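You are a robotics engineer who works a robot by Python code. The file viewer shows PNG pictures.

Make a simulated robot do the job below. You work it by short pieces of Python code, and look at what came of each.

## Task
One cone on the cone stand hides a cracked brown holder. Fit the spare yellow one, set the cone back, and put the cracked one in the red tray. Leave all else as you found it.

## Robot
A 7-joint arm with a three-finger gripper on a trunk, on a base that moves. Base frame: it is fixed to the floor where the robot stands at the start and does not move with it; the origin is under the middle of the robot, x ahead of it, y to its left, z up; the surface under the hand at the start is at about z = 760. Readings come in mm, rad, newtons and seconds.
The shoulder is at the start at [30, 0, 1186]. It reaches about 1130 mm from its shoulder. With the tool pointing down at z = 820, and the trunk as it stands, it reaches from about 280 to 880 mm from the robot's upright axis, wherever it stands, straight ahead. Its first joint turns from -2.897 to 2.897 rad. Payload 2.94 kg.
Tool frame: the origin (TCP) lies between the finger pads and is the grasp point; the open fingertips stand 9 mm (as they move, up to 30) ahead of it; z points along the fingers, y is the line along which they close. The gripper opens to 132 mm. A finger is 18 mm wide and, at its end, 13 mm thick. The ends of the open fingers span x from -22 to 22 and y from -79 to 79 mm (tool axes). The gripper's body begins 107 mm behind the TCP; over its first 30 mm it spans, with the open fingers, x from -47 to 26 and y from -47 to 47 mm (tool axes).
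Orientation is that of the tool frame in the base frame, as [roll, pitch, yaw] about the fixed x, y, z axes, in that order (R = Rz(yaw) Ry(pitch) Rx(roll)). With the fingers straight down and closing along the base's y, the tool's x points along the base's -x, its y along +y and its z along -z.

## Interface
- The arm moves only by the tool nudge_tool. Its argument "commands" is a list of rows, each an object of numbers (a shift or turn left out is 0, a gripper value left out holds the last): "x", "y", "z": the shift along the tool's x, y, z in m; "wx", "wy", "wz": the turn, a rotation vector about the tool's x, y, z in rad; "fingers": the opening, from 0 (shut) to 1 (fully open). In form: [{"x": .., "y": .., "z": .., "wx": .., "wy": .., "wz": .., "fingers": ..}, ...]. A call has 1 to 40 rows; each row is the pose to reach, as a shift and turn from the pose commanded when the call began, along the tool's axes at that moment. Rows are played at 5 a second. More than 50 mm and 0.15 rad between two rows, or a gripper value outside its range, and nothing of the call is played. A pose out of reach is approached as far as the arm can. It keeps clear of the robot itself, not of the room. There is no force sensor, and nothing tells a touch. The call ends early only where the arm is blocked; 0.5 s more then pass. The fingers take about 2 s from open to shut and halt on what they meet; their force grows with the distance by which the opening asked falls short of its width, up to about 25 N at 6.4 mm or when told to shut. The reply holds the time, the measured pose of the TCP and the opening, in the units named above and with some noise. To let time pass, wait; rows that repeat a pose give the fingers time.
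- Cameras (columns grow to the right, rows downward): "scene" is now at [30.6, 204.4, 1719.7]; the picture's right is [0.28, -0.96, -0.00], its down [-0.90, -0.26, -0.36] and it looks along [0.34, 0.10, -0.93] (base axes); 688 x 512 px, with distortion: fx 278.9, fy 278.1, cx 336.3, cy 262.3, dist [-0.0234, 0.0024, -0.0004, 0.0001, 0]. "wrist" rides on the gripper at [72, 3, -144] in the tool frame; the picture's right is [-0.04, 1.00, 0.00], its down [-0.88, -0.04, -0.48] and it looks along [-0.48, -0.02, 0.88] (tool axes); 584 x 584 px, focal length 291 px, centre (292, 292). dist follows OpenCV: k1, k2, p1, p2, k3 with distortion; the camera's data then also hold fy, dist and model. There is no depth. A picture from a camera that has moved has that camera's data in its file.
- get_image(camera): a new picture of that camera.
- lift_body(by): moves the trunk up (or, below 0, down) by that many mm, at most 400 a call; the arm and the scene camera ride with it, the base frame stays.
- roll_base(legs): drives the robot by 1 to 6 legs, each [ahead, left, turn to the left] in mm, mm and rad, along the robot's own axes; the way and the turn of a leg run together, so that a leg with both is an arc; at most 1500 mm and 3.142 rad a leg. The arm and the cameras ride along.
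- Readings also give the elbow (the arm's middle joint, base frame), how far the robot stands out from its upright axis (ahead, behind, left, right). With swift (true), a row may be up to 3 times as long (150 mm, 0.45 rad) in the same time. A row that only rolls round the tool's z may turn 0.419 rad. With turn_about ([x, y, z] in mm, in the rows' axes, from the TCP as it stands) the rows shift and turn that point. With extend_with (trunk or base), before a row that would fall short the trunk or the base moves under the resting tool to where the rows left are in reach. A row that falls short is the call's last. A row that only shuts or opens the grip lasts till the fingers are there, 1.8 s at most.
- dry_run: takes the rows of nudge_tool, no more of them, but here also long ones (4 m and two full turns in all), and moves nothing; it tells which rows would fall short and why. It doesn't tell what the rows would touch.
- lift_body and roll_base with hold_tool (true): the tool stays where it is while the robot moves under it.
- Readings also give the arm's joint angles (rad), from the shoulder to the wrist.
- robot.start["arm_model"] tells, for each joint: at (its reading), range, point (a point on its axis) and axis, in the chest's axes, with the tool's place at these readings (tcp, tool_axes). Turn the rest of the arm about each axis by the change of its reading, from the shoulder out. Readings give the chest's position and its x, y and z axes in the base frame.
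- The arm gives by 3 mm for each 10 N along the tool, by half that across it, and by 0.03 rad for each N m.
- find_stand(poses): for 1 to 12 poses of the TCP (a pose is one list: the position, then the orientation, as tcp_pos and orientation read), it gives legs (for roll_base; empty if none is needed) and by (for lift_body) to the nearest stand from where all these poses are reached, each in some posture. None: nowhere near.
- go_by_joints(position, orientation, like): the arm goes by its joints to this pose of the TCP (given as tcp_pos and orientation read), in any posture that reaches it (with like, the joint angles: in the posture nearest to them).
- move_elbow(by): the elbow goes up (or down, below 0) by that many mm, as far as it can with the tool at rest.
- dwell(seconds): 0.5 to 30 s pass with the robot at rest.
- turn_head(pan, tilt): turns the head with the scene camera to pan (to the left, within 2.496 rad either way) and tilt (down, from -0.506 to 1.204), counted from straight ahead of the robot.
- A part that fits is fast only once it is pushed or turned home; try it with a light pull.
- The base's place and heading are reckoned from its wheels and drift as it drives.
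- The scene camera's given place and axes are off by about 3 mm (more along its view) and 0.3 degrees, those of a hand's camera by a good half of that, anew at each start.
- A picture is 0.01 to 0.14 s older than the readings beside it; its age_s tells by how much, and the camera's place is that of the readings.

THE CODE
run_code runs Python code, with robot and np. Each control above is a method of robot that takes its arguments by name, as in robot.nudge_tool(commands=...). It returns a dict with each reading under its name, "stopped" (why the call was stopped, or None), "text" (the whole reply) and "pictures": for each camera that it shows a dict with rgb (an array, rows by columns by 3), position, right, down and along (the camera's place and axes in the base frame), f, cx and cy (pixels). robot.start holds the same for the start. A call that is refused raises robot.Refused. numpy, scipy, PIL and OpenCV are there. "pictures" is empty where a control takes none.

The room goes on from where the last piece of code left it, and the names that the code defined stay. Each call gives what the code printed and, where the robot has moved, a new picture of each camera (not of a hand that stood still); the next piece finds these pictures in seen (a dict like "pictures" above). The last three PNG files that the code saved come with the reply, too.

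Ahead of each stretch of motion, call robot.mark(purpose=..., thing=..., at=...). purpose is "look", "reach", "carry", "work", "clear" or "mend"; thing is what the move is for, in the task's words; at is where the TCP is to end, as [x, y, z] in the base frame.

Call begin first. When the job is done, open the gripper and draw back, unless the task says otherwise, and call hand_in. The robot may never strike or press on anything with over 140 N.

Request:
begin()

```text
The code runs in /workdir/runs/start0.
clock: 0.0
tcp_pos: [493.8, -215.6, 974.6]
orientation: [3.14, -0.001, 3.141]
width: 132.0
joint angles: [0.438, 0.209, 0.489, 1.792, 0.002, 0.649, -0.438]
elbow: [231.4, -91.6, 1550.7]
trunk travel left (down, up): [-249.0, 291.0]
robot x, y, heading: [-1.4, -2.0, 0.004]
stands out: [557.0, 270.0, 290.0, 303.0]
chest position: [5.0, -0.3, 1184.9]
chest axes: [[1.0, 0.0, -0.004], [0.0, 1.0, 0.0006], [0.004, -0.0006, 1.0]]
head pan, tilt: [0.281, 1.201]
at 0 s; pictures: scene, wrist
```

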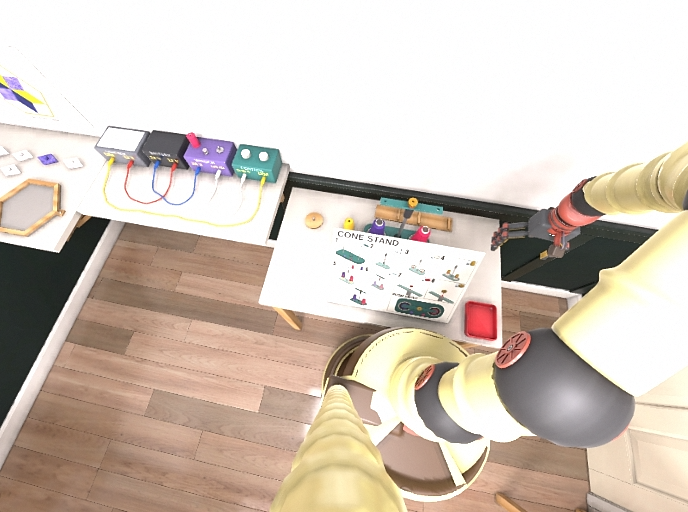

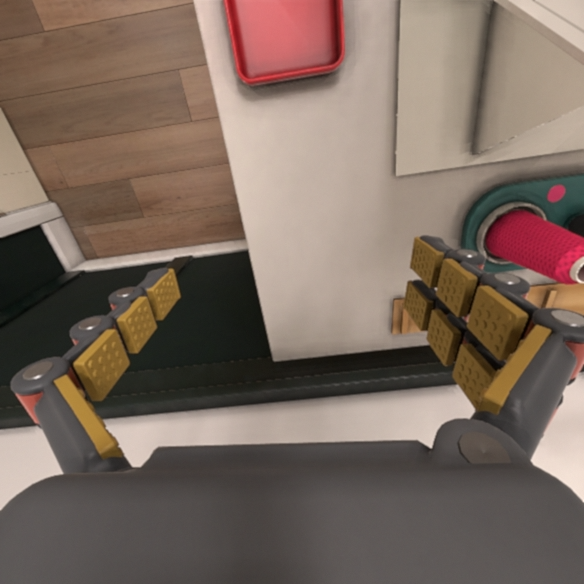

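```python
from PIL import Image
import cv2, json
st=robot.start
print({k:v for k,v in st.items() if k not in('pictures',)})
for c,p in st['pictures'].items():
    print(c,{k:v for k,v in p.items() if k!='rgb'})
im=st['pictures']['scene']['rgb']
Image.fromarray(im[170:360,270:530]).resize((1300,950),Image.LANCZOS).save('a.png')
Image.fromarray(im[220:330,320:490]).resize((1360,880),Image.BICUBIC).save('b.png')
```

```text
{'stopped': None, 'text': 'clock: 0.0\ntcp_pos: [493.8, -215.6, 974.6]\norientation: [3.14, -0.001, 3.141]\nwidth: 132.0\njoint angles: [0.438, 0.209, 0.489, 1.792, 0.002, 0.649, -0.438]\nelbow: [231.4, -91.6, 1550.7]\ntrunk travel left (down, up): [-249.0, 291.0]\nrobot x, y, heading: [-1.4, -2.0, 0.004]\nstands out: [557.0, 270.0, 290.0, 303.0]\nchest position: [5.0, -0.3, 1184.9]\nchest axes: [[1.0, 0.0, -0.004], [0.0, 1.0, 0.0006], [0.004, -0.0006, 1.0]]\nhead pan, tilt: [0.281, 1.201]', 'clock': 0.0, 'tcp_pos': [493.8, -215.6, 974.6], 'orientation': [3.14, -0.001, 3.141], 'width': 132.0, 'joint angles': [0.438, 0.209, 0.489, 1.792, 0.002, 0.649, -0.438], 'elbow': [231.4, -91.6, 1550.7], 'trunk travel left (down, up)': [-249.0, 291.0], 'robot x, y, heading': [-1.4, -2.0, 0.004], 'stands out': [557.0, 270.0, 290.0, 303.0], 'chest position': [5.0, -0.3, 1184.9], 'chest axes': [[1.0, 0.0, -0.004], [0.0, 1.0, 0.0006], [0.004, -0.0006, 1.0]], 'head pan, tilt': [0.281, 1.201], 'arm_model': {'at': [0.43738, 0.20874, 0.48817, 1.79298, 0.00192, 0.64909, -0.43878], 'range': [[-2.86234, 2.86234], [-1.46608, 2.05949], [-0.45379, 1.65806], [0.03491, 2.56563], [-2.86234, 2.86234], [-2.00713, 2.00713], [-3.00197, 3.00197]], 'point': [[26.0, 0.6, -176.8], [25.3, 0.8, 1.2], [66.4, -18.7, 220.1], [224.7, -92.9, 365.6], [327.5, -140.9, 286.2], [482.7, -213.2, 63.7], [483.2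, -213.2, -6.3]], 'axis': [[0.004, -0.0006, -1.0], [0.4235, 0.9059, 0.0011], [0.4235, 0.9059, 0.0011], [0.4235, 0.9059, 0.0011], [0.5527, -0.2574, -0.7926], [0.4249, 0.9053, 0.0022], [0.0069, -0.0008, -1.0]], 'slides': [False, False, False, False, False, False, False], 'tcp': [484.5, -213.4, -204.3], 'tool_axes': [[-1.0, 0.0, -0.0069], [0.0, 1.0, -0.0008], [0.0069, -0.0008, -1.0]]}}
scene {'position': array([  30.6,  204.4, 1719.7]), 'right': array([ 0.2774, -0.9607, -0.0017]), 'down': array([-0.8969, -0.2583, -0.359 ]), 'along': array([ 0.3444,  0.1011, -0.9333]), 'f': 278.9, 'cx': 336.3, 'cy': 262.3, 'fy': 278.1, 'dist': array([-0.0234,  0.0024, -0.0004,  0.0001,  0.    ]), 'model': 'radial', 'age_s': 0.035}
wrist {'position': array([ 421.3, -212.4, 1118.1]), 'right': array([0.044 , 0.9991, 0.0012]), 'down': array([ 0.8792, -0.0393,  0.4748]), 'along': array([ 0.4744, -0.0198, -0.8801]), 'f': 290.9, 'cx': 292.0, 'cy': 292.0, 'age_s': 0.038}
at 0 s; pictures: a.png, b.png
```

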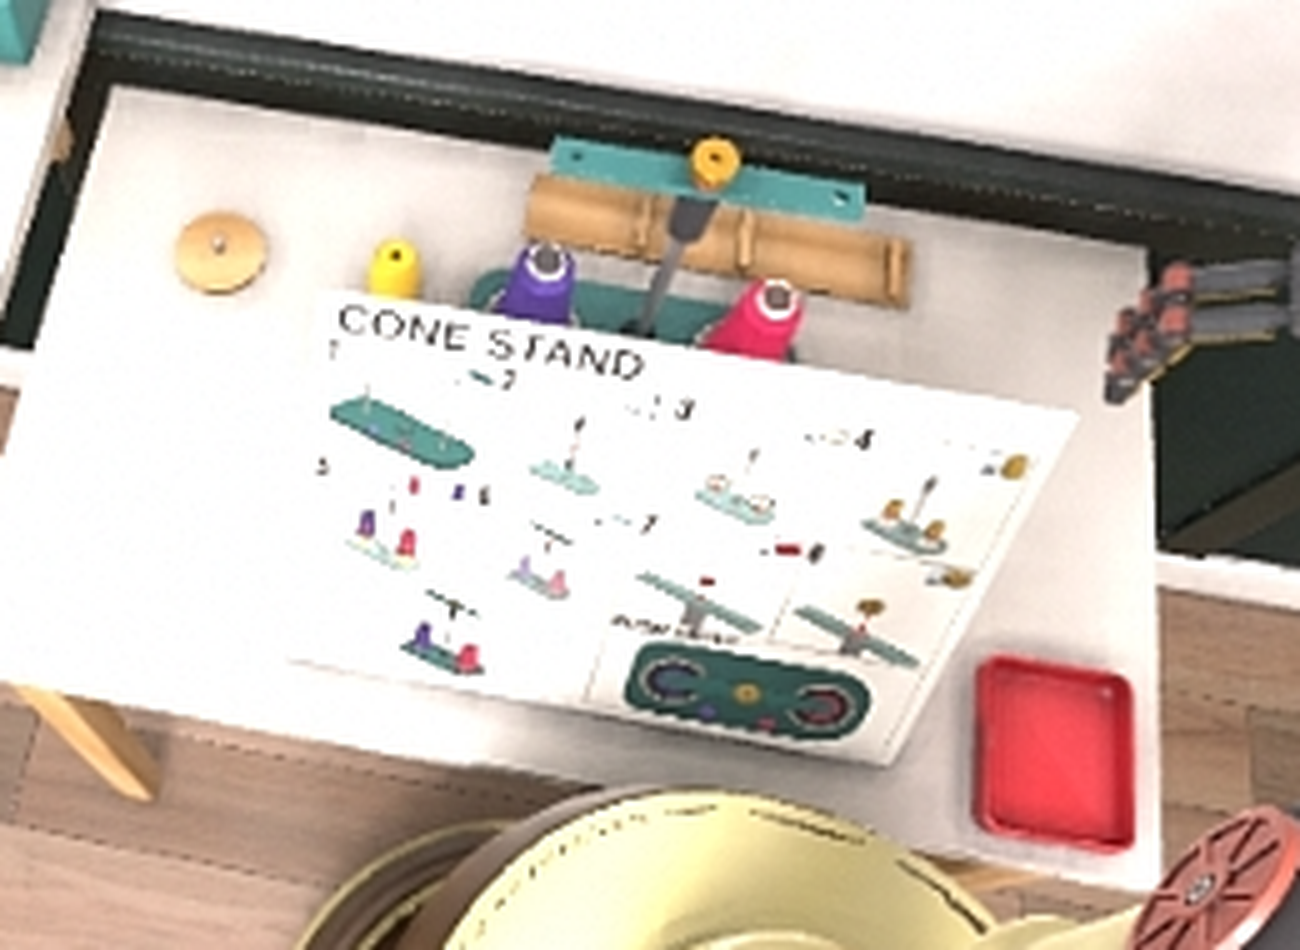

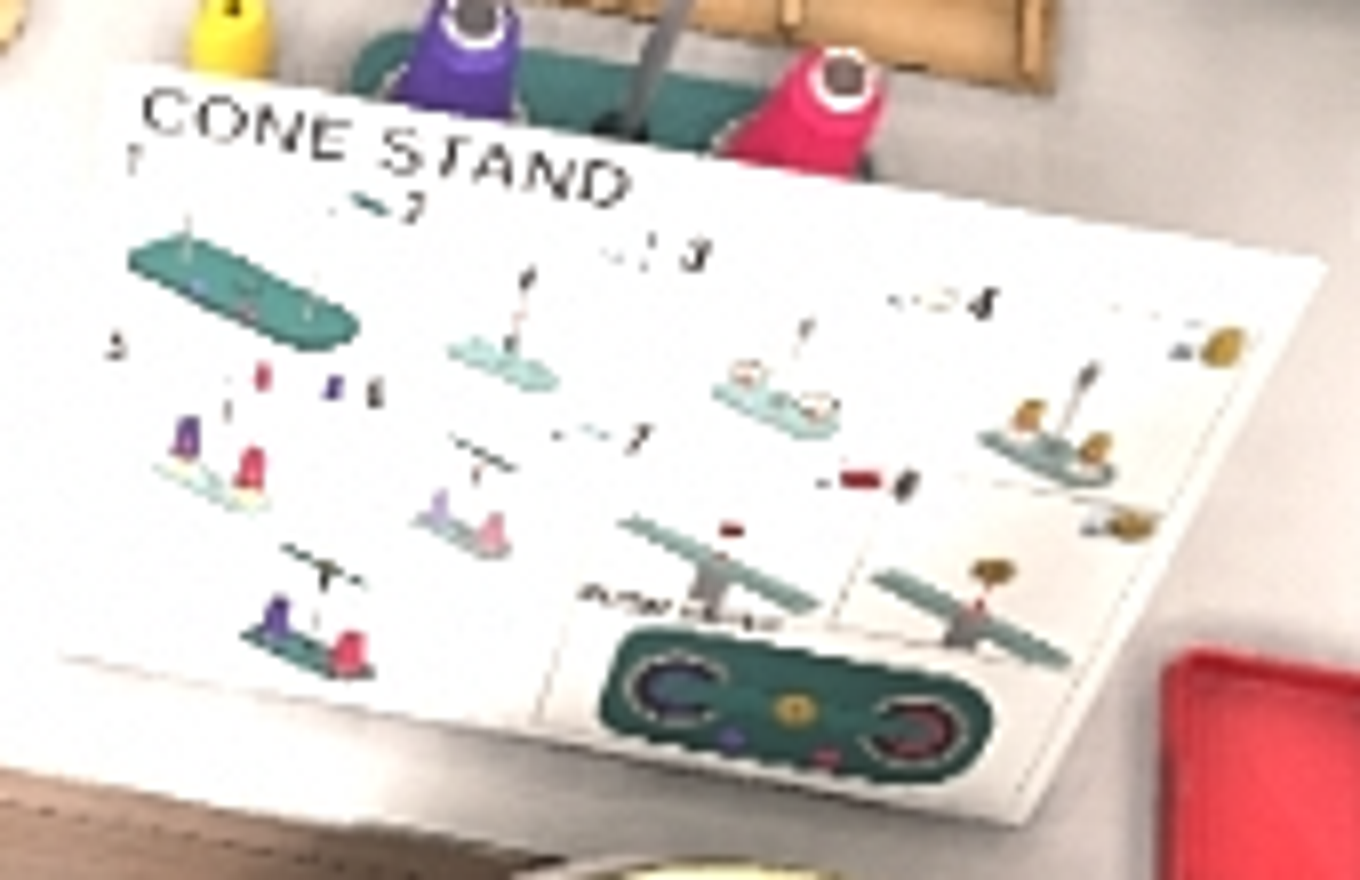

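```python
from scipy.spatial.transform import Rotation as Rot
def avg(cam,n=6):
    ps=[robot.get_image(camera=cam)['pictures'][cam] for _ in range(n)]
    p=dict(ps[-1]); p['rgb']=np.mean([q['rgb'].astype(float) for q in ps],0).round().astype(np.uint8)
    for k in('position','right','down','along'): p[k]=np.mean([q[k] for q in ps],0)
    return p
def K(p): return np.array([[p['f'],0,p['cx']],[0,p.get('fy',p['f']),p['cy']],[0,0,1.]])
def ray(p,u,v):
    d=np.array(p.get('dist',np.zeros(5)),float)
    x=cv2.undistortPoints(np.array([[[u,v]]],float),K(p),d)[0,0]
    r=x[0]*p['right']+x[1]*p['down']+p['along']
    return np.array(p['position'],float),r/np.linalg.norm(r)
def onz(p,u,v,z):
    o,r=ray(p,u,v); return o+r*(z-o[2])/r[2]
def proj(p,X):
    X=np.atleast_2d(np.array(X,float))-p['position']
    c=np.stack([X@p['right'],X@p['down'],X@p['along']],1)
    return cv2.projectPoints(c,np.zeros(3),np.zeros(3),K(p),np.array(p.get('dist',np.zeros(5)),float))[0][:,0]
def tri(obs):
    A=np.zeros((3,3));b=np.zeros(3);L=[]
    for p,u,v in obs:
        o,r=ray(p,u,v);M=np.eye(3)-np.outer(r,r);A+=M;b+=M@o;L.append((o,M))
    X=np.linalg.solve(A,b)
    return X,[round(float(np.linalg.norm(M@(X-o))),1) for o,M in L]
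def crop(p,x0,y0,x1,y1,s,name,grid=10,gamma=1):
    im=p['rgb'][y0:y1,x0:x1]
    if gamma!=1: im=(255*(im/255.)**gamma).astype(np.uint8)
    im=cv2.resize(im,None,fx=s,fy=s,interpolation=cv2.INTER_CUBIC).copy()
    if grid:
        for x in range(-(-x0//grid)*grid,x1,grid):
            X=int((x-x0+.5)*s); cv2.line(im,(X,0),(X,8),(0,0,255),1); cv2.putText(im,str(x),(X-12,20),0,.4,(0,0,255),1)
        for y in range(-(-y0//grid)*grid,y1,grid):
            Y=int((y-y0+.5)*s); cv2.line(im,(0,Y),(8,Y),(0,0,255),1); cv2.putText(im,str(y),(10,Y+4),0,.4,(0,0,255),1)
    Image.fromarray(im).save(name)
S0=avg('scene');W0=avg('wrist')
crop(S0,295,185,465,255,8,'a.png')
crop(W0,380,0,584,400,3,'b.png',20)
crop(S0,320,220,490,330,8,'c.png',gamma=2.5)
for n,uv in dict(tBL=(292,187),tBR=(499,219),tFR=(502,347),tFL=(260,303),disc=(314,220),tray=(481,320),boardFL=(328,302),boardFR=(448,323),rackL=(376,215),rackR=(451,231)).items():
    print(n,onz(S0,*uv,760).round())
for n,uv in dict(tBR=(273,360),board=(397,175),trayc=(243,84),trayc2=(343,70),rack=(393,333),cone=(512,232)).items():
    print(n,onz(W0,*uv,760).round())
print(tri([(S0,425.4,229.2),(W0,582,270)]))
```

```text
tBL [655. 577. 760.]
tBR [ 739. -258.  760.]
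tFR [ 246. -305.  760.]
tFL [164. 523. 760.]
disc [532. 442. 760.]
tray [ 318. -228.  760.]
boardFL [233. 295. 760.]
boardFR [ 276. -120.  760.]
rackL [621. 213. 760.]
rackR [632. -82. 760.]
tBR [ 737. -256.  760.]
board [467. -93. 760.]
trayc [ 374. -259.  760.]
trayc2 [ 367. -159.  760.]
rack [692. -71. 760.]
cone [541.  60. 760.]
(array([537.62714983,  39.35064698, 883.02153846]), [0.2, 0.2])
at 0 s; pictures: a.png, b.png, c.png
```

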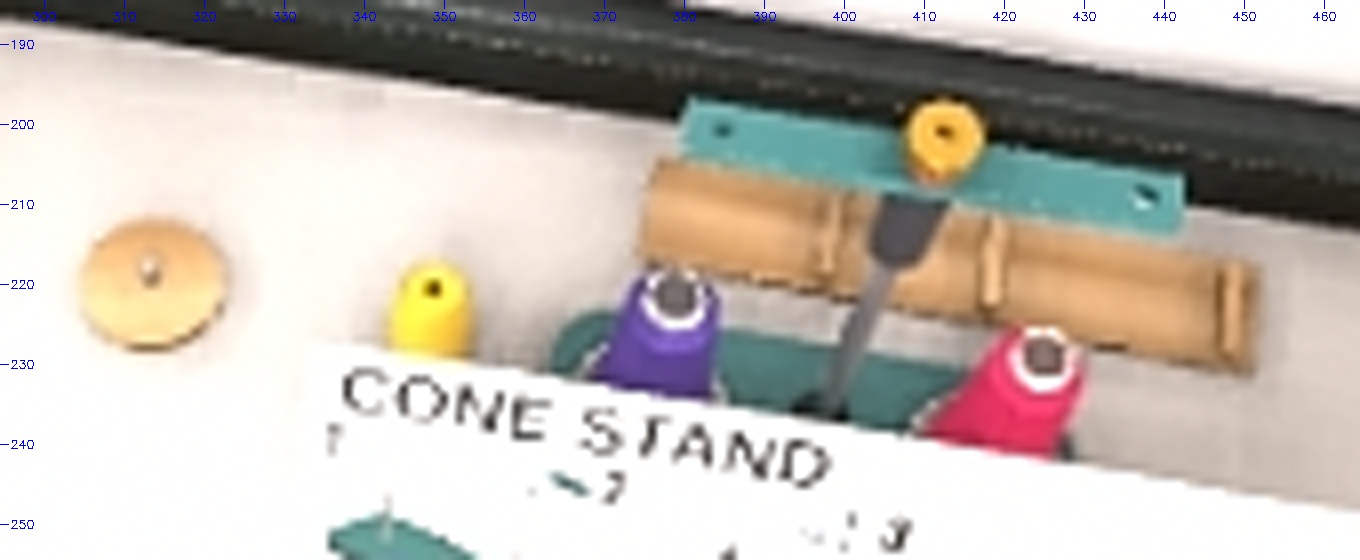

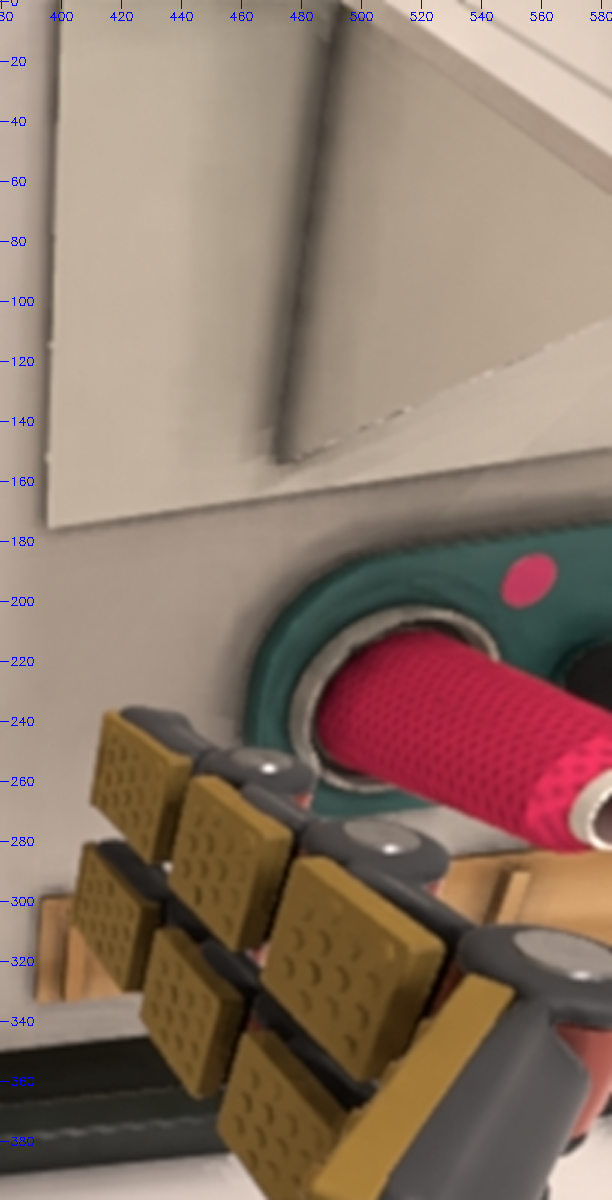

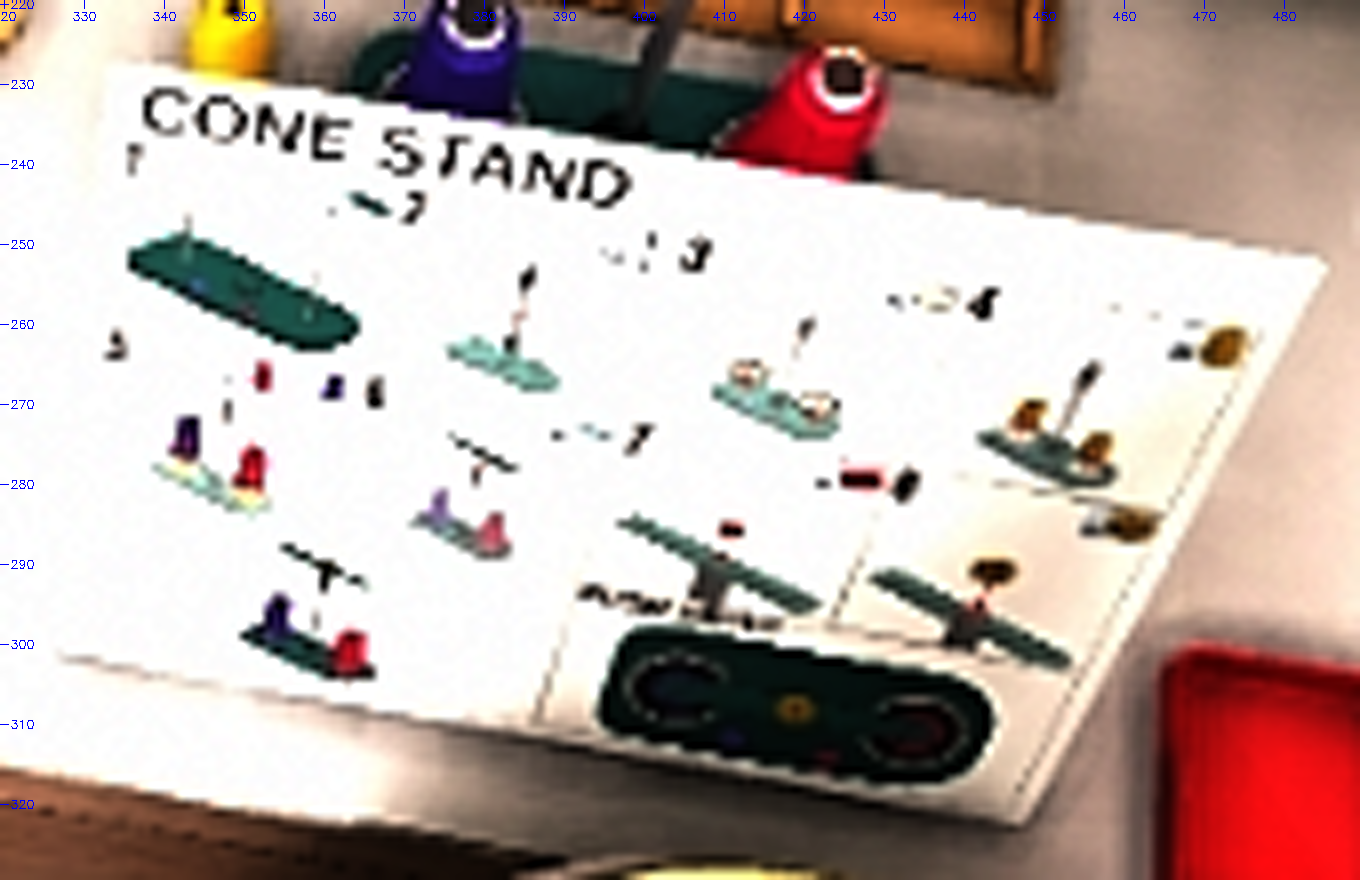

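```python
for z in (900,930,950,970,990):
    a=onz(S0,333,227,z);b=onz(S0,485.5,252,z);print(z,a.round(),b.round(),np.linalg.norm(a-b).round(),np.linalg.norm(b-onz(S0,447,323,763)).round())
pk=onz(S0,424.8,228.8,883);pu=onz(S0,378.8,221.4,883);print(pk,pu,np.linalg.norm(pk-pu))
mid=(pk+pu)/2
for z in range(960,1100,15):
    print(z,proj(S0,[mid[0],mid[1],z]).round(1),proj(S0,[pk[0],pk[1],z]).round(1),proj(S0,[pu[0],pu[1],z]).round(1))
for z in (760,800,810,820,830):
    print(z,'yellow',onz(S0,348.5,220.5,z).round(),'discpin',onz(S0,313.2,218.3,z).round())
print(proj(S0,[mid[0],mid[1],775]))
```

```text
900 [451. 339. 900.] [ 500. -157.  900.] 498.0 267.0
930 [435. 334. 930.] [ 483. -144.  930.] 480.0 268.0
950 [425. 330. 950.] [ 471. -135.  950.] 468.0 272.0
970 [415. 327. 970.] [ 460. -127.  970.] 456.0 278.0
990 [405. 324. 990.] [ 448. -118.  990.] 444.0 286.0
[538.83322834  41.54803616 883.        ] [523.39052981 197.36472495 883.        ] 156.58006718860608
960 [[407.  213.2]] [[432.  217.2]] [[382.2 209.3]]
975 [[408.1 210.7]] [[433.6 214.7]] [[383.  206.7]]
990 [[409.3 208.1]] [[435.2 212.2]] [[383.7 204.1]]
1005 [[410.5 205.4]] [[436.8 209.5]] [[384.5 201.3]]
1020 [[411.8 202.6]] [[438.5 206.8]] [[385.3 198.5]]
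1035 [[413.1 199.7]] [[440.3 203.9]] [[386.1 195.5]]
1050 [[414.4 196.7]] [[442.1 201. ]] [[387.  192.5]]
1065 [[415.8 193.6]] [[444. 198.]] [[387.9 189.3]]
1080 [[417.3 190.4]] [[446.  194.8]] [[388.8 186. ]]
1095 [[418.7 187.1]] [[448.  191.6]] [[389.8 182.6]]
760 yellow [567. 311. 760.] discpin [538. 447. 760.]
800 yellow [545. 307. 800.] discpin [517. 437. 800.]
810 yellow [539. 306. 810.] discpin [512. 434. 810.]
820 yellow [533. 305. 820.] discpin [506. 432. 820.]
830 yellow [528. 303. 830.] discpin [501. 429. 830.]
[[395.47278834 238.95938624]]
at 0 s; pictures: none, as the robot has not moved
```

```python
def Rof(o): return Rot.from_euler('xyz',o).as_matrix()
cur=dict(robot.start)
def pose(): return np.array(cur['tcp_pos'],float),Rof(cur['orientation'])
P,R=pose()
def toolplane(p,u,v,ax,val,P,R):
    o,r=ray(p,u,v);o=R.T@(o-P);r=R.T@r
    return o+r*(val-o[ax])/r[ax]
for uv in [(172,268),(181,295),(160,321),(147,292),(145,296),(157,325),(133,359),(116,322),(113,328),(130,365),(100,402),(75,362)]:
    print(uv,toolplane(W0,*uv,1,-66,P,R).round(1))
for uv in [(415,237),(410,267),(432,288),(443,252),(447,259),(436,292),(461,317),(476,277),(480,286),(468,331),(500,359),(526,318),(408,281),(404,307),(425,330),(433,302)]:
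    print(uv,toolplane(W0,*uv,1,66,P,R).round(1))
for n,uv in dict(gus=(473,153),gus2=(495,0),b1=(584,149),b0=(397,175),b2=(399,0),st=(461,240),st2=(540,177)).items(): print(n,onz(W0,*uv,762).round())
crop(W0,0,230,292,500,3,'a.png',20)
crop(W0,380,200,584,500,3,'b.png',20)
```

```text
(172, 268) [ 10.5 -66.    4.8]
(181, 295) [ -8.  -66.    7.3]
(160, 321) [ -6.2 -66.  -22.7]
(147, 292) [ 12.  -66.  -25.8]
(145, 296) [ 11.3 -66.  -28.4]
(157, 325) [ -6.1 -66.  -26.3]
(133, 359) [ -6.2 -66.  -50.7]
(116, 322) [ 13.1 -66.  -51.9]
(113, 328) [ 12.3 -66.  -54.5]
(130, 365) [ -6.8 -66.  -53.6]
(100, 402) [ -5.1 -66.  -73.6]
(75, 362) [ 14.1 -66.  -75. ]
(415, 237) [22.5 66.   5.1]
(410, 267) [ 5.2 66.   5.3]
(432, 288) [  6.8  66.  -22.9]
(443, 252) [ 25.7  66.  -25.7]
(447, 259) [ 24.2  66.  -30.1]
(436, 292) [  7.   66.  -27.1]
(461, 317) [  7.8  66.  -49. ]
(476, 277) [ 25.9  66.  -51. ]
(480, 286) [ 24.1  66.  -54.4]
(468, 331) [  5.6  66.  -55.1]
(500, 359) [  7.8  66.  -73. ]
(526, 318) [ 25.3  66.  -76.2]
(408, 281) [-3.3 66.   4.9]
(404, 307) [-20.3  66.    4.6]
(425, 330) [-16.   66.  -24.6]
(433, 302) [  1.3  66.  -26.4]
gus [448. -13. 762.]
gus2 [322. -24. 762.]
b1 [449. 109. 762.]
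b0 [467. -94. 762.]
b2 [ 318. -111.  762.]
st [548.  -3. 762.]
st2 [476.  71. 762.]
at 0 s; pictures: a.png, b.png
```

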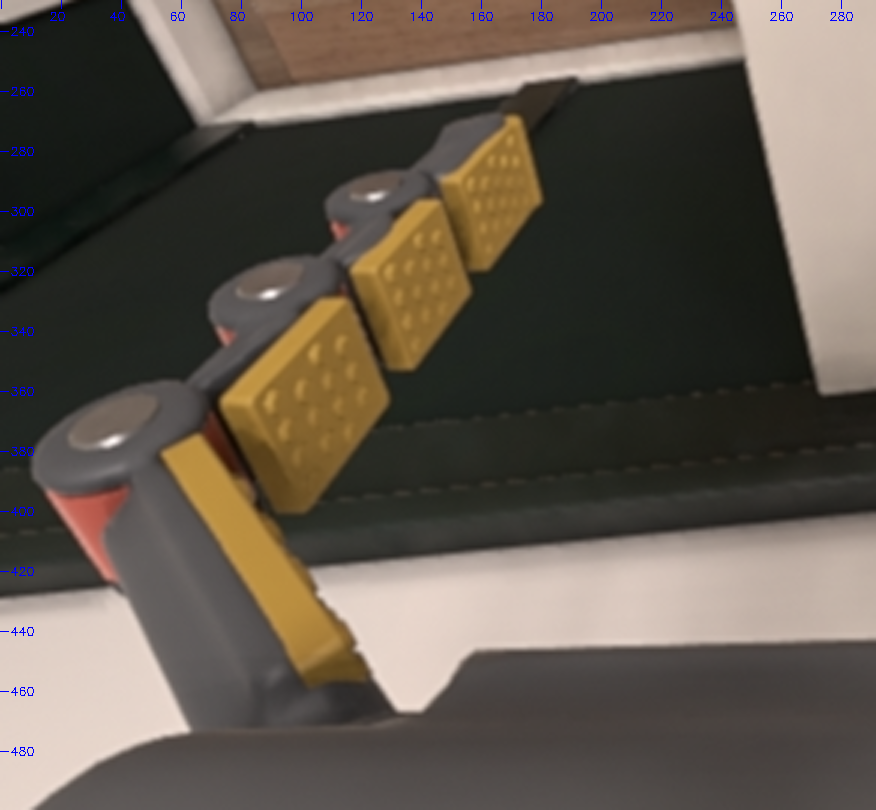

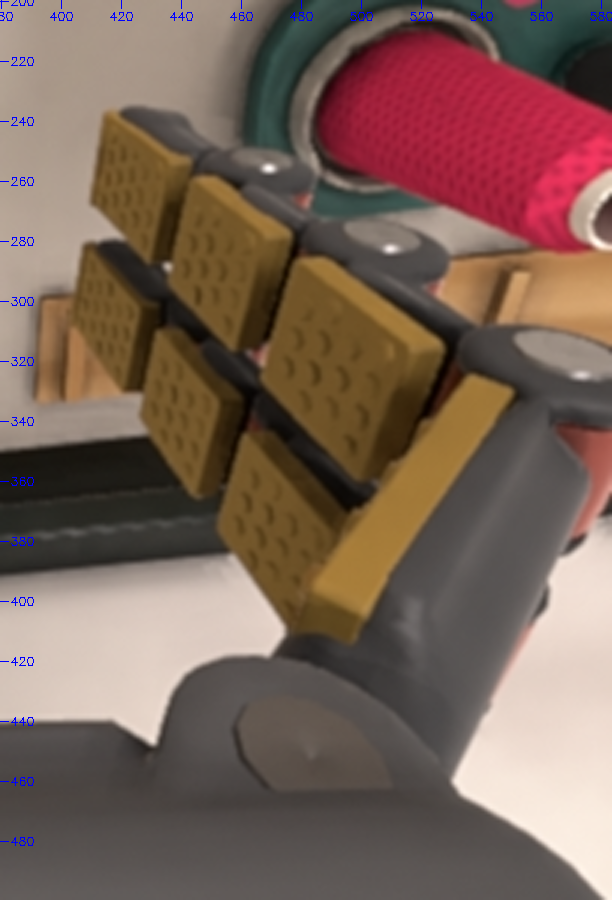

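```python
from scipy.spatial.transform import Slerp
from scipy.interpolate import PchipInterpolator
ang=np.radians(5.7)
U=np.array([np.cos(ang),np.sin(ang),0]);V=np.array([-np.sin(ang),np.cos(ang),0]);Z=np.array([0,0,1.])
def ori(az,th):
    # az: heading (deg, from V, ccw) to which the fingers lean; th: tilt from straight down; camera on the upper side
    a=Rot.from_rotvec(Z*np.radians(az)).apply(V);t=np.radians(th)
    z=np.sin(t)*a-np.cos(t)*Z;x=np.cos(t)*a+np.sin(t)*Z
    return np.stack([x,np.cross(z,x),z],1)
cmd={'P':np.array(robot.start['tcp_pos'],float),'R':Rof(robot.start['orientation']),'f':132.}
def row(P,R,f=None):
    d=cmd['R'].T@(P-cmd['P'])/1000;w=Rot.from_matrix(cmd['R'].T@R).as_rotvec()
    r=dict(x=d[0],y=d[1],z=d[2],wx=w[0],wy=w[1],wz=w[2])
    if f is not None:r['fingers']=float(np.clip(f/132,0,1))
    return {k:float(v) for k,v in r.items()}
def dry(wps):
    r=robot.dry_run(commands=[row(w[0],w[1]) for w in wps]);print(r['text'])
PK=np.array([538.2,40.4,0]);PU=np.array([523.0,196.5,0]);SP=np.array([536.,305,0])
look=(PK-32*V+945*Z,ori(0,30))
dry([look,(PK-70*V+885*Z,ori(0,60)),(PK-12*V+850*Z,ori(0,60)),(PK-12*V+815*Z,ori(0,60))])
dry([(PK-100*V+1100*Z,ori(90,0)),(SP+1100*Z,ori(180,20)),(SP+60*V+900*Z,ori(180,60)),(SP+12*V+805*Z,ori(180,60)),(SP+12*V+900*Z,ori(180,60)),(PU+12*V+815*Z,ori(180,60))])
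am=robot.start['arm_model']
def fk(q,chestP=None,chestR=None):
    T=np.eye(4);pts=[]
    for i in range(7):
        a=np.array(am['axis'][i]);a=a/np.linalg.norm(a);p=np.array(am['point'][i])
        pts.append(T[:3,:3]@p+T[:3,3])
        Ri=Rot.from_rotvec(a*(q[i]-am['at'][i])).as_matrix();Ti=np.eye(4);Ti[:3,:3]=Ri;Ti[:3,3]=p-Ri@p;T=T@Ti
    cP=np.array(cur['chest position']);cR=np.array(cur['chest axes']).T
    return cR@(T[:3,:3]@am['tcp']+T[:3,3])+cP,cR@T[:3,:3]@np.array(am['tool_axes']).T,[cR@p+cP for p in pts]
from scipy.optimize import least_squares
def ik(P,R,q0):
    lo,hi=np.array(am['range']).T
    def f(q):
        p,r,_=fk(q);return np.r_[p-P,200*Rot.from_matrix(r.T@R).as_rotvec(),2*(q-q0)]
    s=least_squares(f,np.clip(q0,lo+1e-3,hi-1e-3),bounds=(lo,hi));return s.x,np.abs(s.fun[:6]).max()
q=np.array(cur['joint angles'])
for n,w in [('look',look),('cone',(PK-12*V+850*Z,ori(0,60))),('hold',(PK-12*V+815*Z,ori(0,60))),('mid',(PK+1100*Z,ori(90,0))),('spare',(SP+12*V+805*Z,ori(180,60))),('pu',(PU+12*V+815*Z,ori(180,60)))]:
    q,e=ik(*w,q);print(n,q.round(2),round(e,2),[p.round().tolist() for p in fk(q)[2][3:]])
```

```text
every row is in reach
every row is in reach
look [0.23 0.42 0.44 1.73 0.67 0.86 0.71] 0.02 [[309.0, -66.0, 1506.0], [411.0, -90.0, 1416.0], [555.0, -125.0, 1177.0], [551.0, -90.0, 1116.0]]
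cone [0.36 0.81 0.5  1.48 0.97 1.23 0.33] 0.02 [[394.0, -138.0, 1357.0], [472.0, -168.0, 1248.0], [562.0, -203.0, 984.0], [556.0, -142.0, 949.0]]
hold [0.36 0.88 0.51 1.43 0.98 1.21 0.31] 0.0 [[404.0, -142.0, 1328.0], [480.0, -171.0, 1215.0], [562.0, -203.0, 949.0], [556.0, -142.0, 914.0]]
mid [-0.08  0.1   0.35  1.78  0.    0.9  -0.02] 0.02 [[189.0, 13.0, 1591.0], [318.0, 23.0, 1542.0], [538.0, 40.0, 1368.0], [538.0, 40.0, 1298.0]]
spare [-0.85  1.26  0.2   1.01 -0.69  1.55 -0.47] 0.05 [[321.0, 331.0, 1236.0], [396.0, 417.0, 1159.0], [512.0, 548.0, 939.0], [518.0, 488.0, 904.0]]
pu [-0.75  1.04  0.34  1.3  -0.78  1.36 -0.37] 0.01 [[337.0, 288.0, 1300.0], [407.0, 354.0, 1200.0], [499.0, 439.0, 949.0], [505.0, 379.0, 914.0]]
at 0 s; pictures: scene, wrist
```

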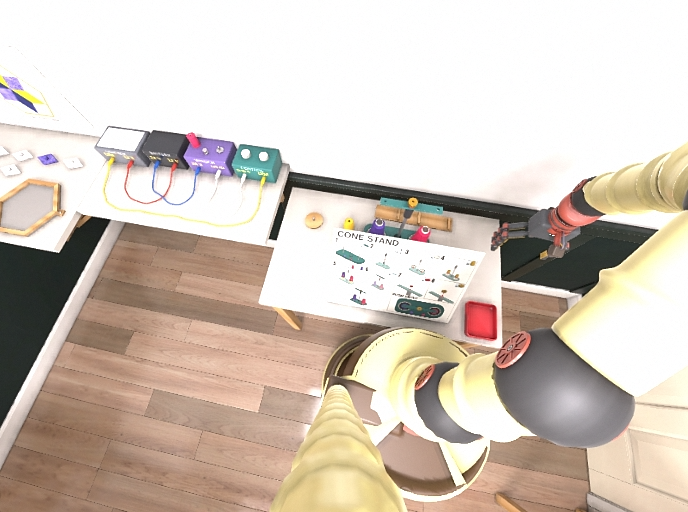

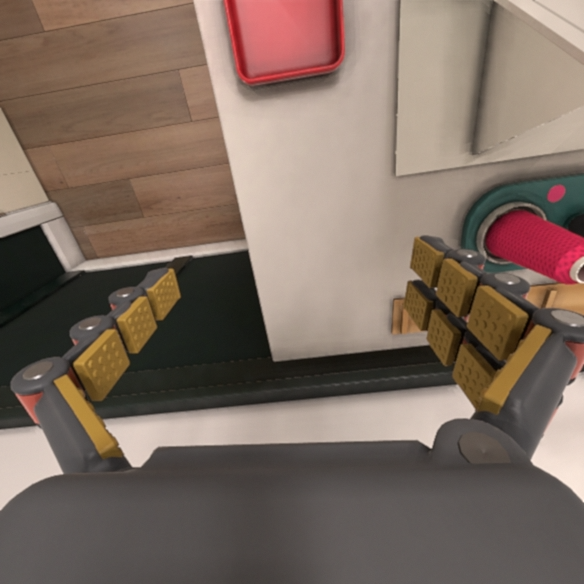

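```python
from scipy.interpolate import CubicSpline
from scipy.spatial.transform import RotationSpline
def upd(r):
    global cur
    cur={**cur,**r}
    if r.get('stopped'): print('STOPPED',r['stopped'])
    P,R=pose()
    print('t',r['clock'],'tcp',P,'w',r['width'],'err',(P-cmd['P']).round(1),Rot.from_matrix(R@cmd['R'].T).as_rotvec().round(3))
    return r
def plan(wps,step=40,rstep=0.13,ease=2):
    Ps=[cmd['P']]+[np.array(w[0],float) for w in wps];Rs=[cmd['R']]+[w[1] for w in wps]
    Fs=[cmd['f']]
    for w in wps:Fs.append(w[2] if len(w)>2 and w[2] is not None else Fs[-1])
    s=[0]
    for i in range(1,len(Ps)):
        s.append(s[-1]+max(np.linalg.norm(Ps[i]-Ps[i-1])/step,Rot.from_matrix(Rs[i-1].T@Rs[i]).magnitude()/rstep,1e-3))
    pf=PchipInterpolator(s,np.array(Ps));sl=Slerp(s,Rot.from_matrix(Rs))
    n=int(np.ceil(s[-1]))+ease
    while True:
        w=np.ones(n)
        if ease and n>=3:w[0]=.55;w[-1]=.4
        if ease and n>=6:w[-2]=.75
        ts=np.clip(np.cumsum(w)/w.sum()*s[-1],0,s[-1])
        out=[(pf(t),sl(t).as_matrix(),float(np.interp(t,s,Fs))) for t in ts]
        pr=[(cmd['P'],cmd['R'])]+out
        if all(np.linalg.norm(b[0]-a[0])<49 and Rot.from_matrix(a[1].T@b[1]).magnitude()<.148 for a,b in zip(pr,pr[1:])):return out
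        n+=1
def play(out):
    while out:
        part,out=out[:40],out[40:]
        r=robot.nudge_tool(commands=[row(P,R,f) for P,R,f in part])
        cmd['P'],cmd['R'],cmd['f']=np.array(part[-1][0]),part[-1][1],part[-1][2]
        upd(r)
        if r.get('stopped'): print(r['text']);break
    return r
def go(wps,**k): return play(plan(wps,**k))
def grip(f,n=1): return play([(cmd['P'],cmd['R'],f)]*n)
robot.mark(purpose='reach',thing='pink cone',at=look[0].tolist())
r=go([(np.array([540,-110,975.]),ori(35,12),100),(look[0],look[1],84)])
print(r['text'])
W1=avg('wrist',4);S1=avg('scene',3)
crop(W1,172,150,412,420,4,'a.png',20)
```

```text
t 4.2 tcp [538.6   9.9 944.9] w 83.7 err [-2.8  1.3 -0.1] [-0.003 -0.003  0.006]
clock: 4.2
tcp_pos: [538.6, 9.9, 944.9]
orientation: [3.138, -0.52, 1.678]
width: 83.7
joint angles: [0.234, 0.36, 0.503, 1.719, 0.668, 0.864, 0.71]
elbow: [299.6, -64.3, 1507.0]
joints allow a turn about the tool's z of: [2.269, -3.84]
trunk travel left (down, up): [-249.0, 291.0]
robot x, y, heading: [-1.4, -2.0, 0.004]
stands out: [617.0, 270.0, 291.0, 270.0]
chest position: [5.2, 0.4, 1185.3]
chest axes: [[1.0, 0.0, -0.0046], [0.0, 1.0, -0.0001], [0.0046, 0.0001, 1.0]]
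head pan, tilt: [0.281, 1.201]
at 4 s; pictures: scene, wrist, a.png
```

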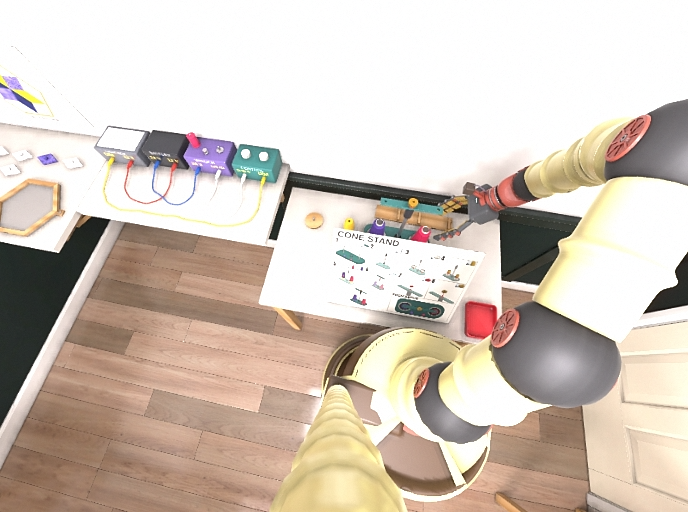

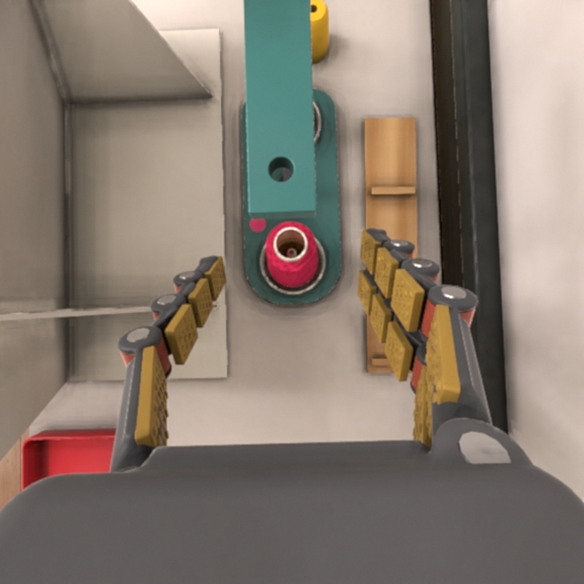

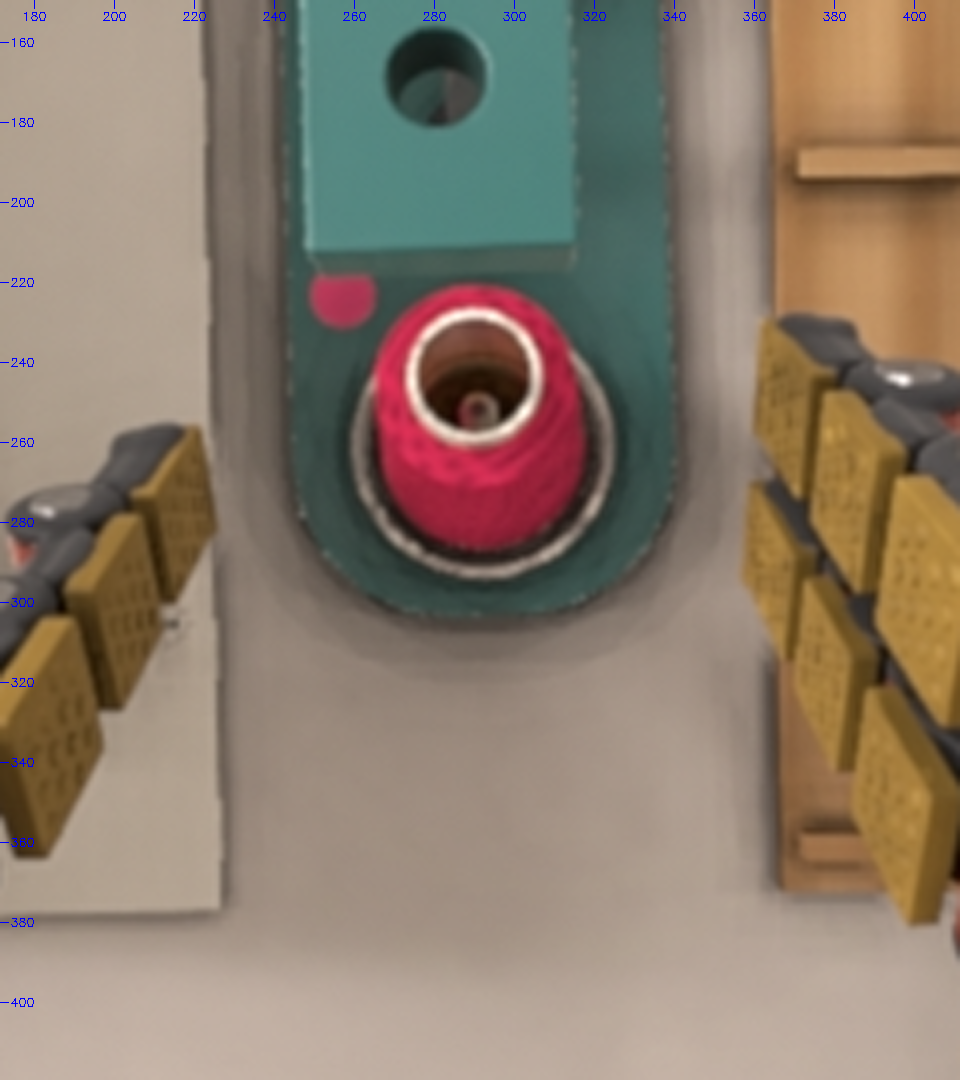

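```python
W1=avg('wrist',12)
crop(W1,265,218,320,273,16,'a.png',5,gamma=0.55)
crop(W1,270,0,360,150,7,'b.png',10)
print(W1['rgb'][240:260:2,280:302:3])
print(W1['rgb'][5:60:8,316:330:4])
print({k:v for k,v in W1.items() if k!='rgb'})
print(tri([(S0,424.8,228.8),(W1,290.2,243.7)]))
print(tri([(S0,348.5,220.5),(W1,313.5,8.5)]))
print(tri([(S0,437.6,208.8),(W1,280.5,168.7)]))
```

```text
[[[108  63  45]
  [ 95  55  36]
  [ 87  54  36]
  [ 82  54  36]
  [ 82  54  35]
  [ 85  54  35]
  [ 92  53  35]
  [ 99  53  37]]

 [[ 97  54  35]
  [ 86  53  36]
  [ 59  37  21]
  [ 50  32  16]
  [ 45  27  11]
  [ 54  34  18]
  [ 68  41  25]
  [ 92  51  36]]

 [[ 95  55  38]
  [ 53  29  15]
  [ 40  20   7]
  [ 37  19   5]
  [ 39  21   7]
  [ 41  23   8]
  [ 50  28  12]
  [ 66  33  20]]

 [[ 63  31  18]
  [ 41  19   6]
  [ 40  19   6]
  [ 34  14   1]
  [ 37  17   4]
  [ 35  17   4]
  [ 50  28  12]
  [ 49  22   9]]

 [[ 47  20   9]
  [ 43  21   7]
  [ 40  17   5]
  [ 75  46  31]
  [ 85  58  42]
  [ 38  19   8]
  [ 42  22   8]
  [ 43  22   9]]

 [[ 43  20   8]
  [ 36  16   2]
  [ 40  11   3]
  [111  71  59]
  [ 94  64  52]
  [ 94  75  64]
  [ 29  13   2]
  [ 48  33  22]]

 [[ 74  56  45]
  [ 38  18   6]
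  [ 62  23  20]
  [ 91  45  43]
  [ 64  41  34]
  [115  97  85]
  [ 24  10   1]
  [146 134 122]]

 [[177 161 148]
  [ 42  26  16]
  [ 55  16  14]
  [103  53  50]
  [ 89  66  56]
  [108  92  78]
  [ 70  59  48]
  [236 220 204]]

 [[230 198 185]
  [171 157 144]
  [ 72  44  38]
  [102  59  52]
  [ 97  75  62]
  [120 105  90]
  [224 209 193]
  [202 163 151]]

 [[205 123 124]
  [227 202 186]
  [220 201 186]
  [189 165 151]
  [192 173 158]
  [214 196 180]
  [213 180 167]
  [166  79  83]]]
[[[229 181  59]
  [252 202  57]
  [245 196  79]
  [220 198 181]]

 [[251 200  62]
  [251 199  56]
  [226 174  51]
  [204 173 131]]

 [[199 149  38]
  [183 136  39]
  [179 132  38]
  [195 162 117]]

 [[171 126  36]
  [165 121  35]
  [170 126  36]
  [185 152 107]]

 [[156 114  33]
  [153 111  33]
  [161 118  36]
  [164 131  84]]

 [[143 104  32]
  [146 107  33]
  [150 110  37]
  [125 102  71]]

 [[123  90  28]
  [121  89  30]
  [104  77  30]
  [ 95  83  70]]]
{'position': array([5.4190e+02, 1.1000e+00, 1.1056e+03]), 'right': array([ 0.9976,  0.0674, -0.0176]), 'down': array([ 0.0669, -0.9975, -0.0233]), 'along': array([-0.0191,  0.0222, -0.9995]), 'f': 290.9, 'cx': 292.0, 'cy': 292.0, 'age_s': 0.026}
(array([534.34353329,  42.31545099, 889.74560357]), [0.7, 0.7])
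(array([539.19661519, 305.50591247, 808.29145713]), [0.7, 0.7])
(array([ 534.21603951,   41.80993855, 1015.3701328 ]), [0.4, 0.4])
at 4 s; pictures: a.png, b.png
```

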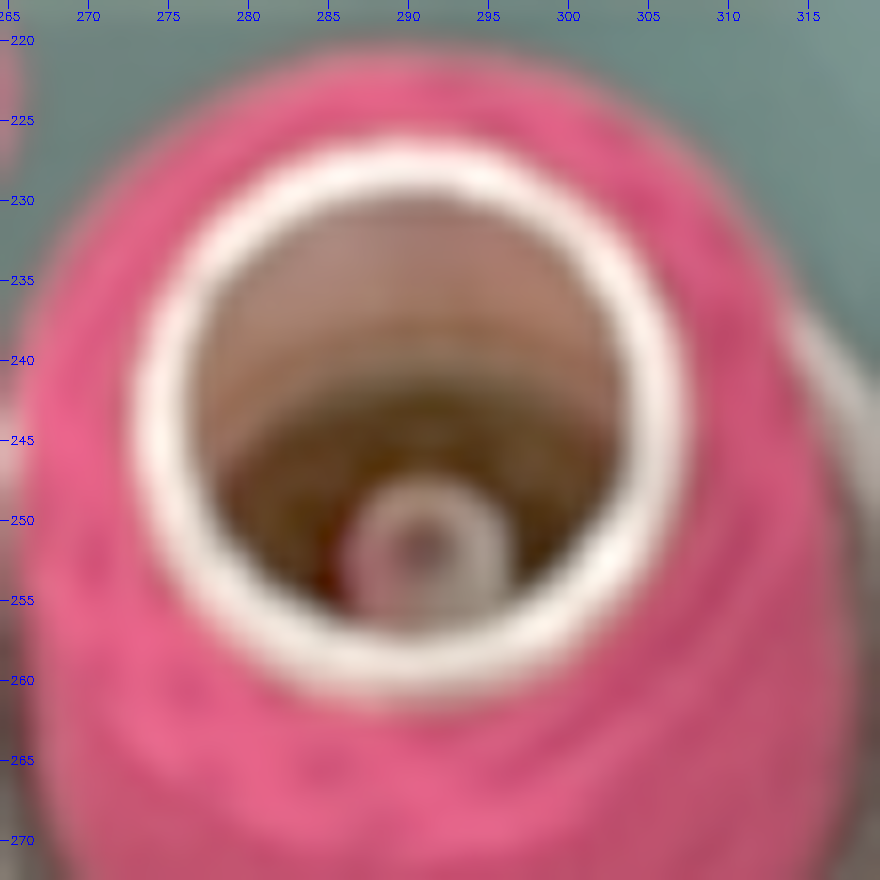

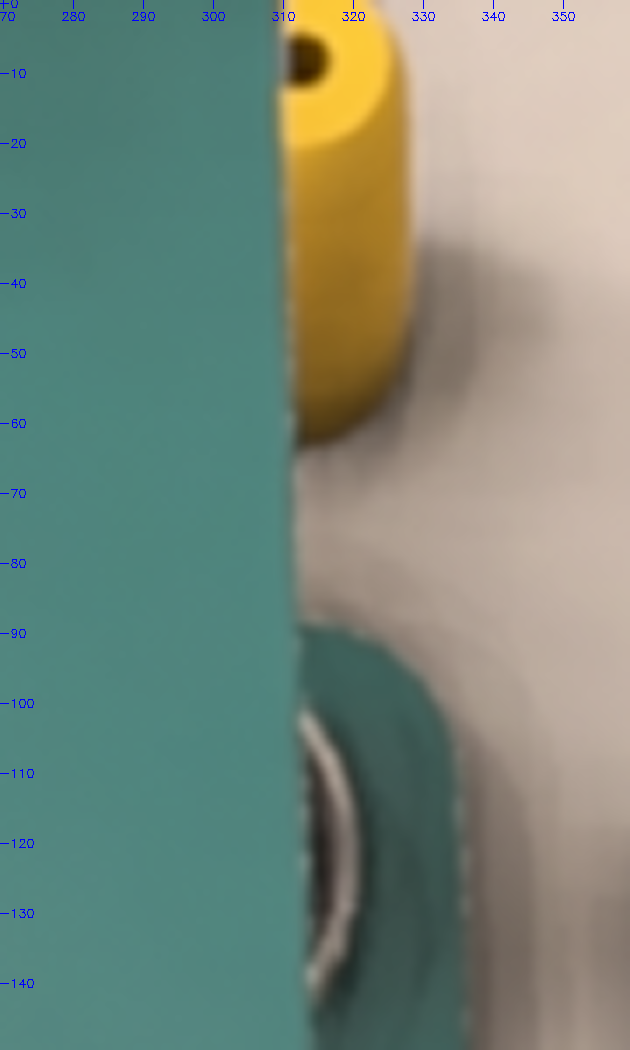

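```python
def read(n=5):
    rs=[robot.get_image(camera='wrist') for _ in range(n)]
    Ps=np.array([r['tcp_pos'] for r in rs]);Rs=Rot.from_euler('xyz',[r['orientation'] for r in rs])
    return Ps.mean(0),Rs.mean().as_matrix(),Ps.std(0),np.mean([r['width'] for r in rs])
def sync():
    P,R,s,w=read();cmd['P'],cmd['R']=P,R;return P,R
print(read())
P1,R1=sync()
PK=np.array([534.8,42.0,0])
Rg=ori(0,60)
Pg=PK+850*Z-12*Rg[:,2]
robot.mark(purpose='reach',thing='pink cone',at=Pg.tolist())
go([(PK-30*V+895*Z,ori(0,48),78),(Pg,Rg,72)],step=30)
W2=avg('wrist',5);P2,R2,_,_=read()
crop(W2,172,130,412,420,4,'a.png',20)
print(proj(W2,[PK+z*Z for z in(889.7,850,782)]))
```

```text
Traceback (most recent call last):
  File "code8", line 8, in <module>
    print(read())
          ~~~~^^
  File "code8", line 4, in read
    Ps=np.array([r['tcp_pos'] for r in rs]);Rs=Rot.from_euler('xyz',[r['orientation'] for r in rs])
                 ~^^^^^^^^^^^
KeyError: 'tcp_pos'
at 4 s; pictures: none, as the robot has not moved
```

```python
for i in range(4):
    r=robot.get_image(camera='wrist');p=r['pictures']['wrist'];print(list(r.keys()),r['text'],p['position'],p['right'],p['along'])
def camT(p): return np.array(p['position'],float),np.stack([p['right'],p['down'],p['along']],1)
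cp,cR=camT(robot.start['pictures']['wrist']);P0=np.array(robot.start['tcp_pos']);R0=Rof(robot.start['orientation'])
print(R0.T@(cp-P0),R0.T@cR)
cp,cR=camT(W1);P,R=pose();print(R.T@(cp-P),R.T@cR)
cp,cR=camT(seen['wrist']);print(cp,R.T@(cp-P),R.T@cR)
```

```text
['stopped', 'text', 'taken', 'pictures'] taken [5.4190e+02 1.1000e+00 1.1056e+03] [ 0.9976  0.0674 -0.0176] [-0.0191  0.0222 -0.9995]
['stopped', 'text', 'taken', 'pictures'] taken [5.4190e+02 1.1000e+00 1.1056e+03] [ 0.9976  0.0674 -0.0176] [-0.0191  0.0222 -0.9995]
['stopped', 'text', 'taken', 'pictures'] taken [5.4190e+02 1.1000e+00 1.1056e+03] [ 0.9976  0.0674 -0.0176] [-0.0191  0.0222 -0.9995]
['stopped', 'text', 'taken', 'pictures'] taken [5.4190e+02 1.1000e+00 1.1056e+03] [ 0.9976  0.0674 -0.0176] [-0.0191  0.0222 -0.9995]
[  72.64534748    3.38545816 -143.42221642] [[-4.34066504e-02 -8.78747897e-01 -4.75291514e-01]
 [ 9.99126614e-01 -3.80212914e-02 -2.09197545e-02]
 [ 3.47855093e-04 -4.75740144e-01  8.79592946e-01]]
[  71.94924835    2.85672816 -143.97209718] [[-4.32223173e-02 -8.78469427e-01 -4.75703176e-01]
 [ 9.99094261e-01 -3.85041905e-02 -1.97741360e-02]
 [-8.77340371e-04 -4.76270557e-01  8.79302776e-01]]
[5.4190e+02 1.1000e+00 1.1056e+03] [  71.94924835    2.85672816 -143.97209718] [[-4.32223173e-02 -8.78469427e-01 -4.75703176e-01]
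 [ 9.99094261e-01 -3.85041905e-02 -1.97741360e-02]
 [-8.77340371e-04 -4.76270557e-01  8.79302776e-01]]
at 4 s; pictures: none, as the robot has not moved
```

```python
he=[(R0.T@(camT(robot.start['pictures']['wrist'])[0]-P0),R0.T@camT(robot.start['pictures']['wrist'])[1])]
def addhe(p):
    cp,cR=camT(p);P,R=pose();he.append((R.T@(cp-P),R.T@cR))
addhe(W1)
def toolof(p):
    t=np.mean([h[0] for h in he],0);r=Rot.from_matrix([h[1] for h in he]).mean().as_matrix()
    cp,cR=camT(p);R=Rot.from_matrix(cR).as_matrix()@r.T
    return cp-R@t,R
def sync(p=None):
    if p is None:p=robot.get_image(camera='wrist')['pictures']['wrist']
    cmd['P'],cmd['R']=toolof(p);return cmd['P'].copy(),cmd['R'].copy()
sync(W1)
PK=np.array([534.8,42.0,0])
Rg=ori(0,60)
Pg=PK+850*Z-12*Rg[:,2]
robot.mark(purpose='reach',thing='pink cone',at=Pg.tolist())
go([(PK-30*V+895*Z,ori(0,48),78),(Pg,Rg,72)],step=30)
W2=avg('wrist',5);addhe(W2);print(toolof(W2)[0],Pg)
crop(W2,172,130,412,420,4,'a.png',20)
print(proj(W2,[PK+z*Z for z in(889.7,850,782)]))
```

```text
t 6.5 tcp [535.   32.3 857.9] w 76.6 err [-0.8  0.6  1.9] [ 0.003  0.008 -0.001]
[535.67337523  32.15153743 856.6728655 ] [535.83216112  31.65907918 856.        ]
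[[287.89278527 226.5608673 ]
 [291.64152828 274.94781788]
 [295.49828609 324.72897112]]
at 7 s; pictures: scene, wrist, a.png
```

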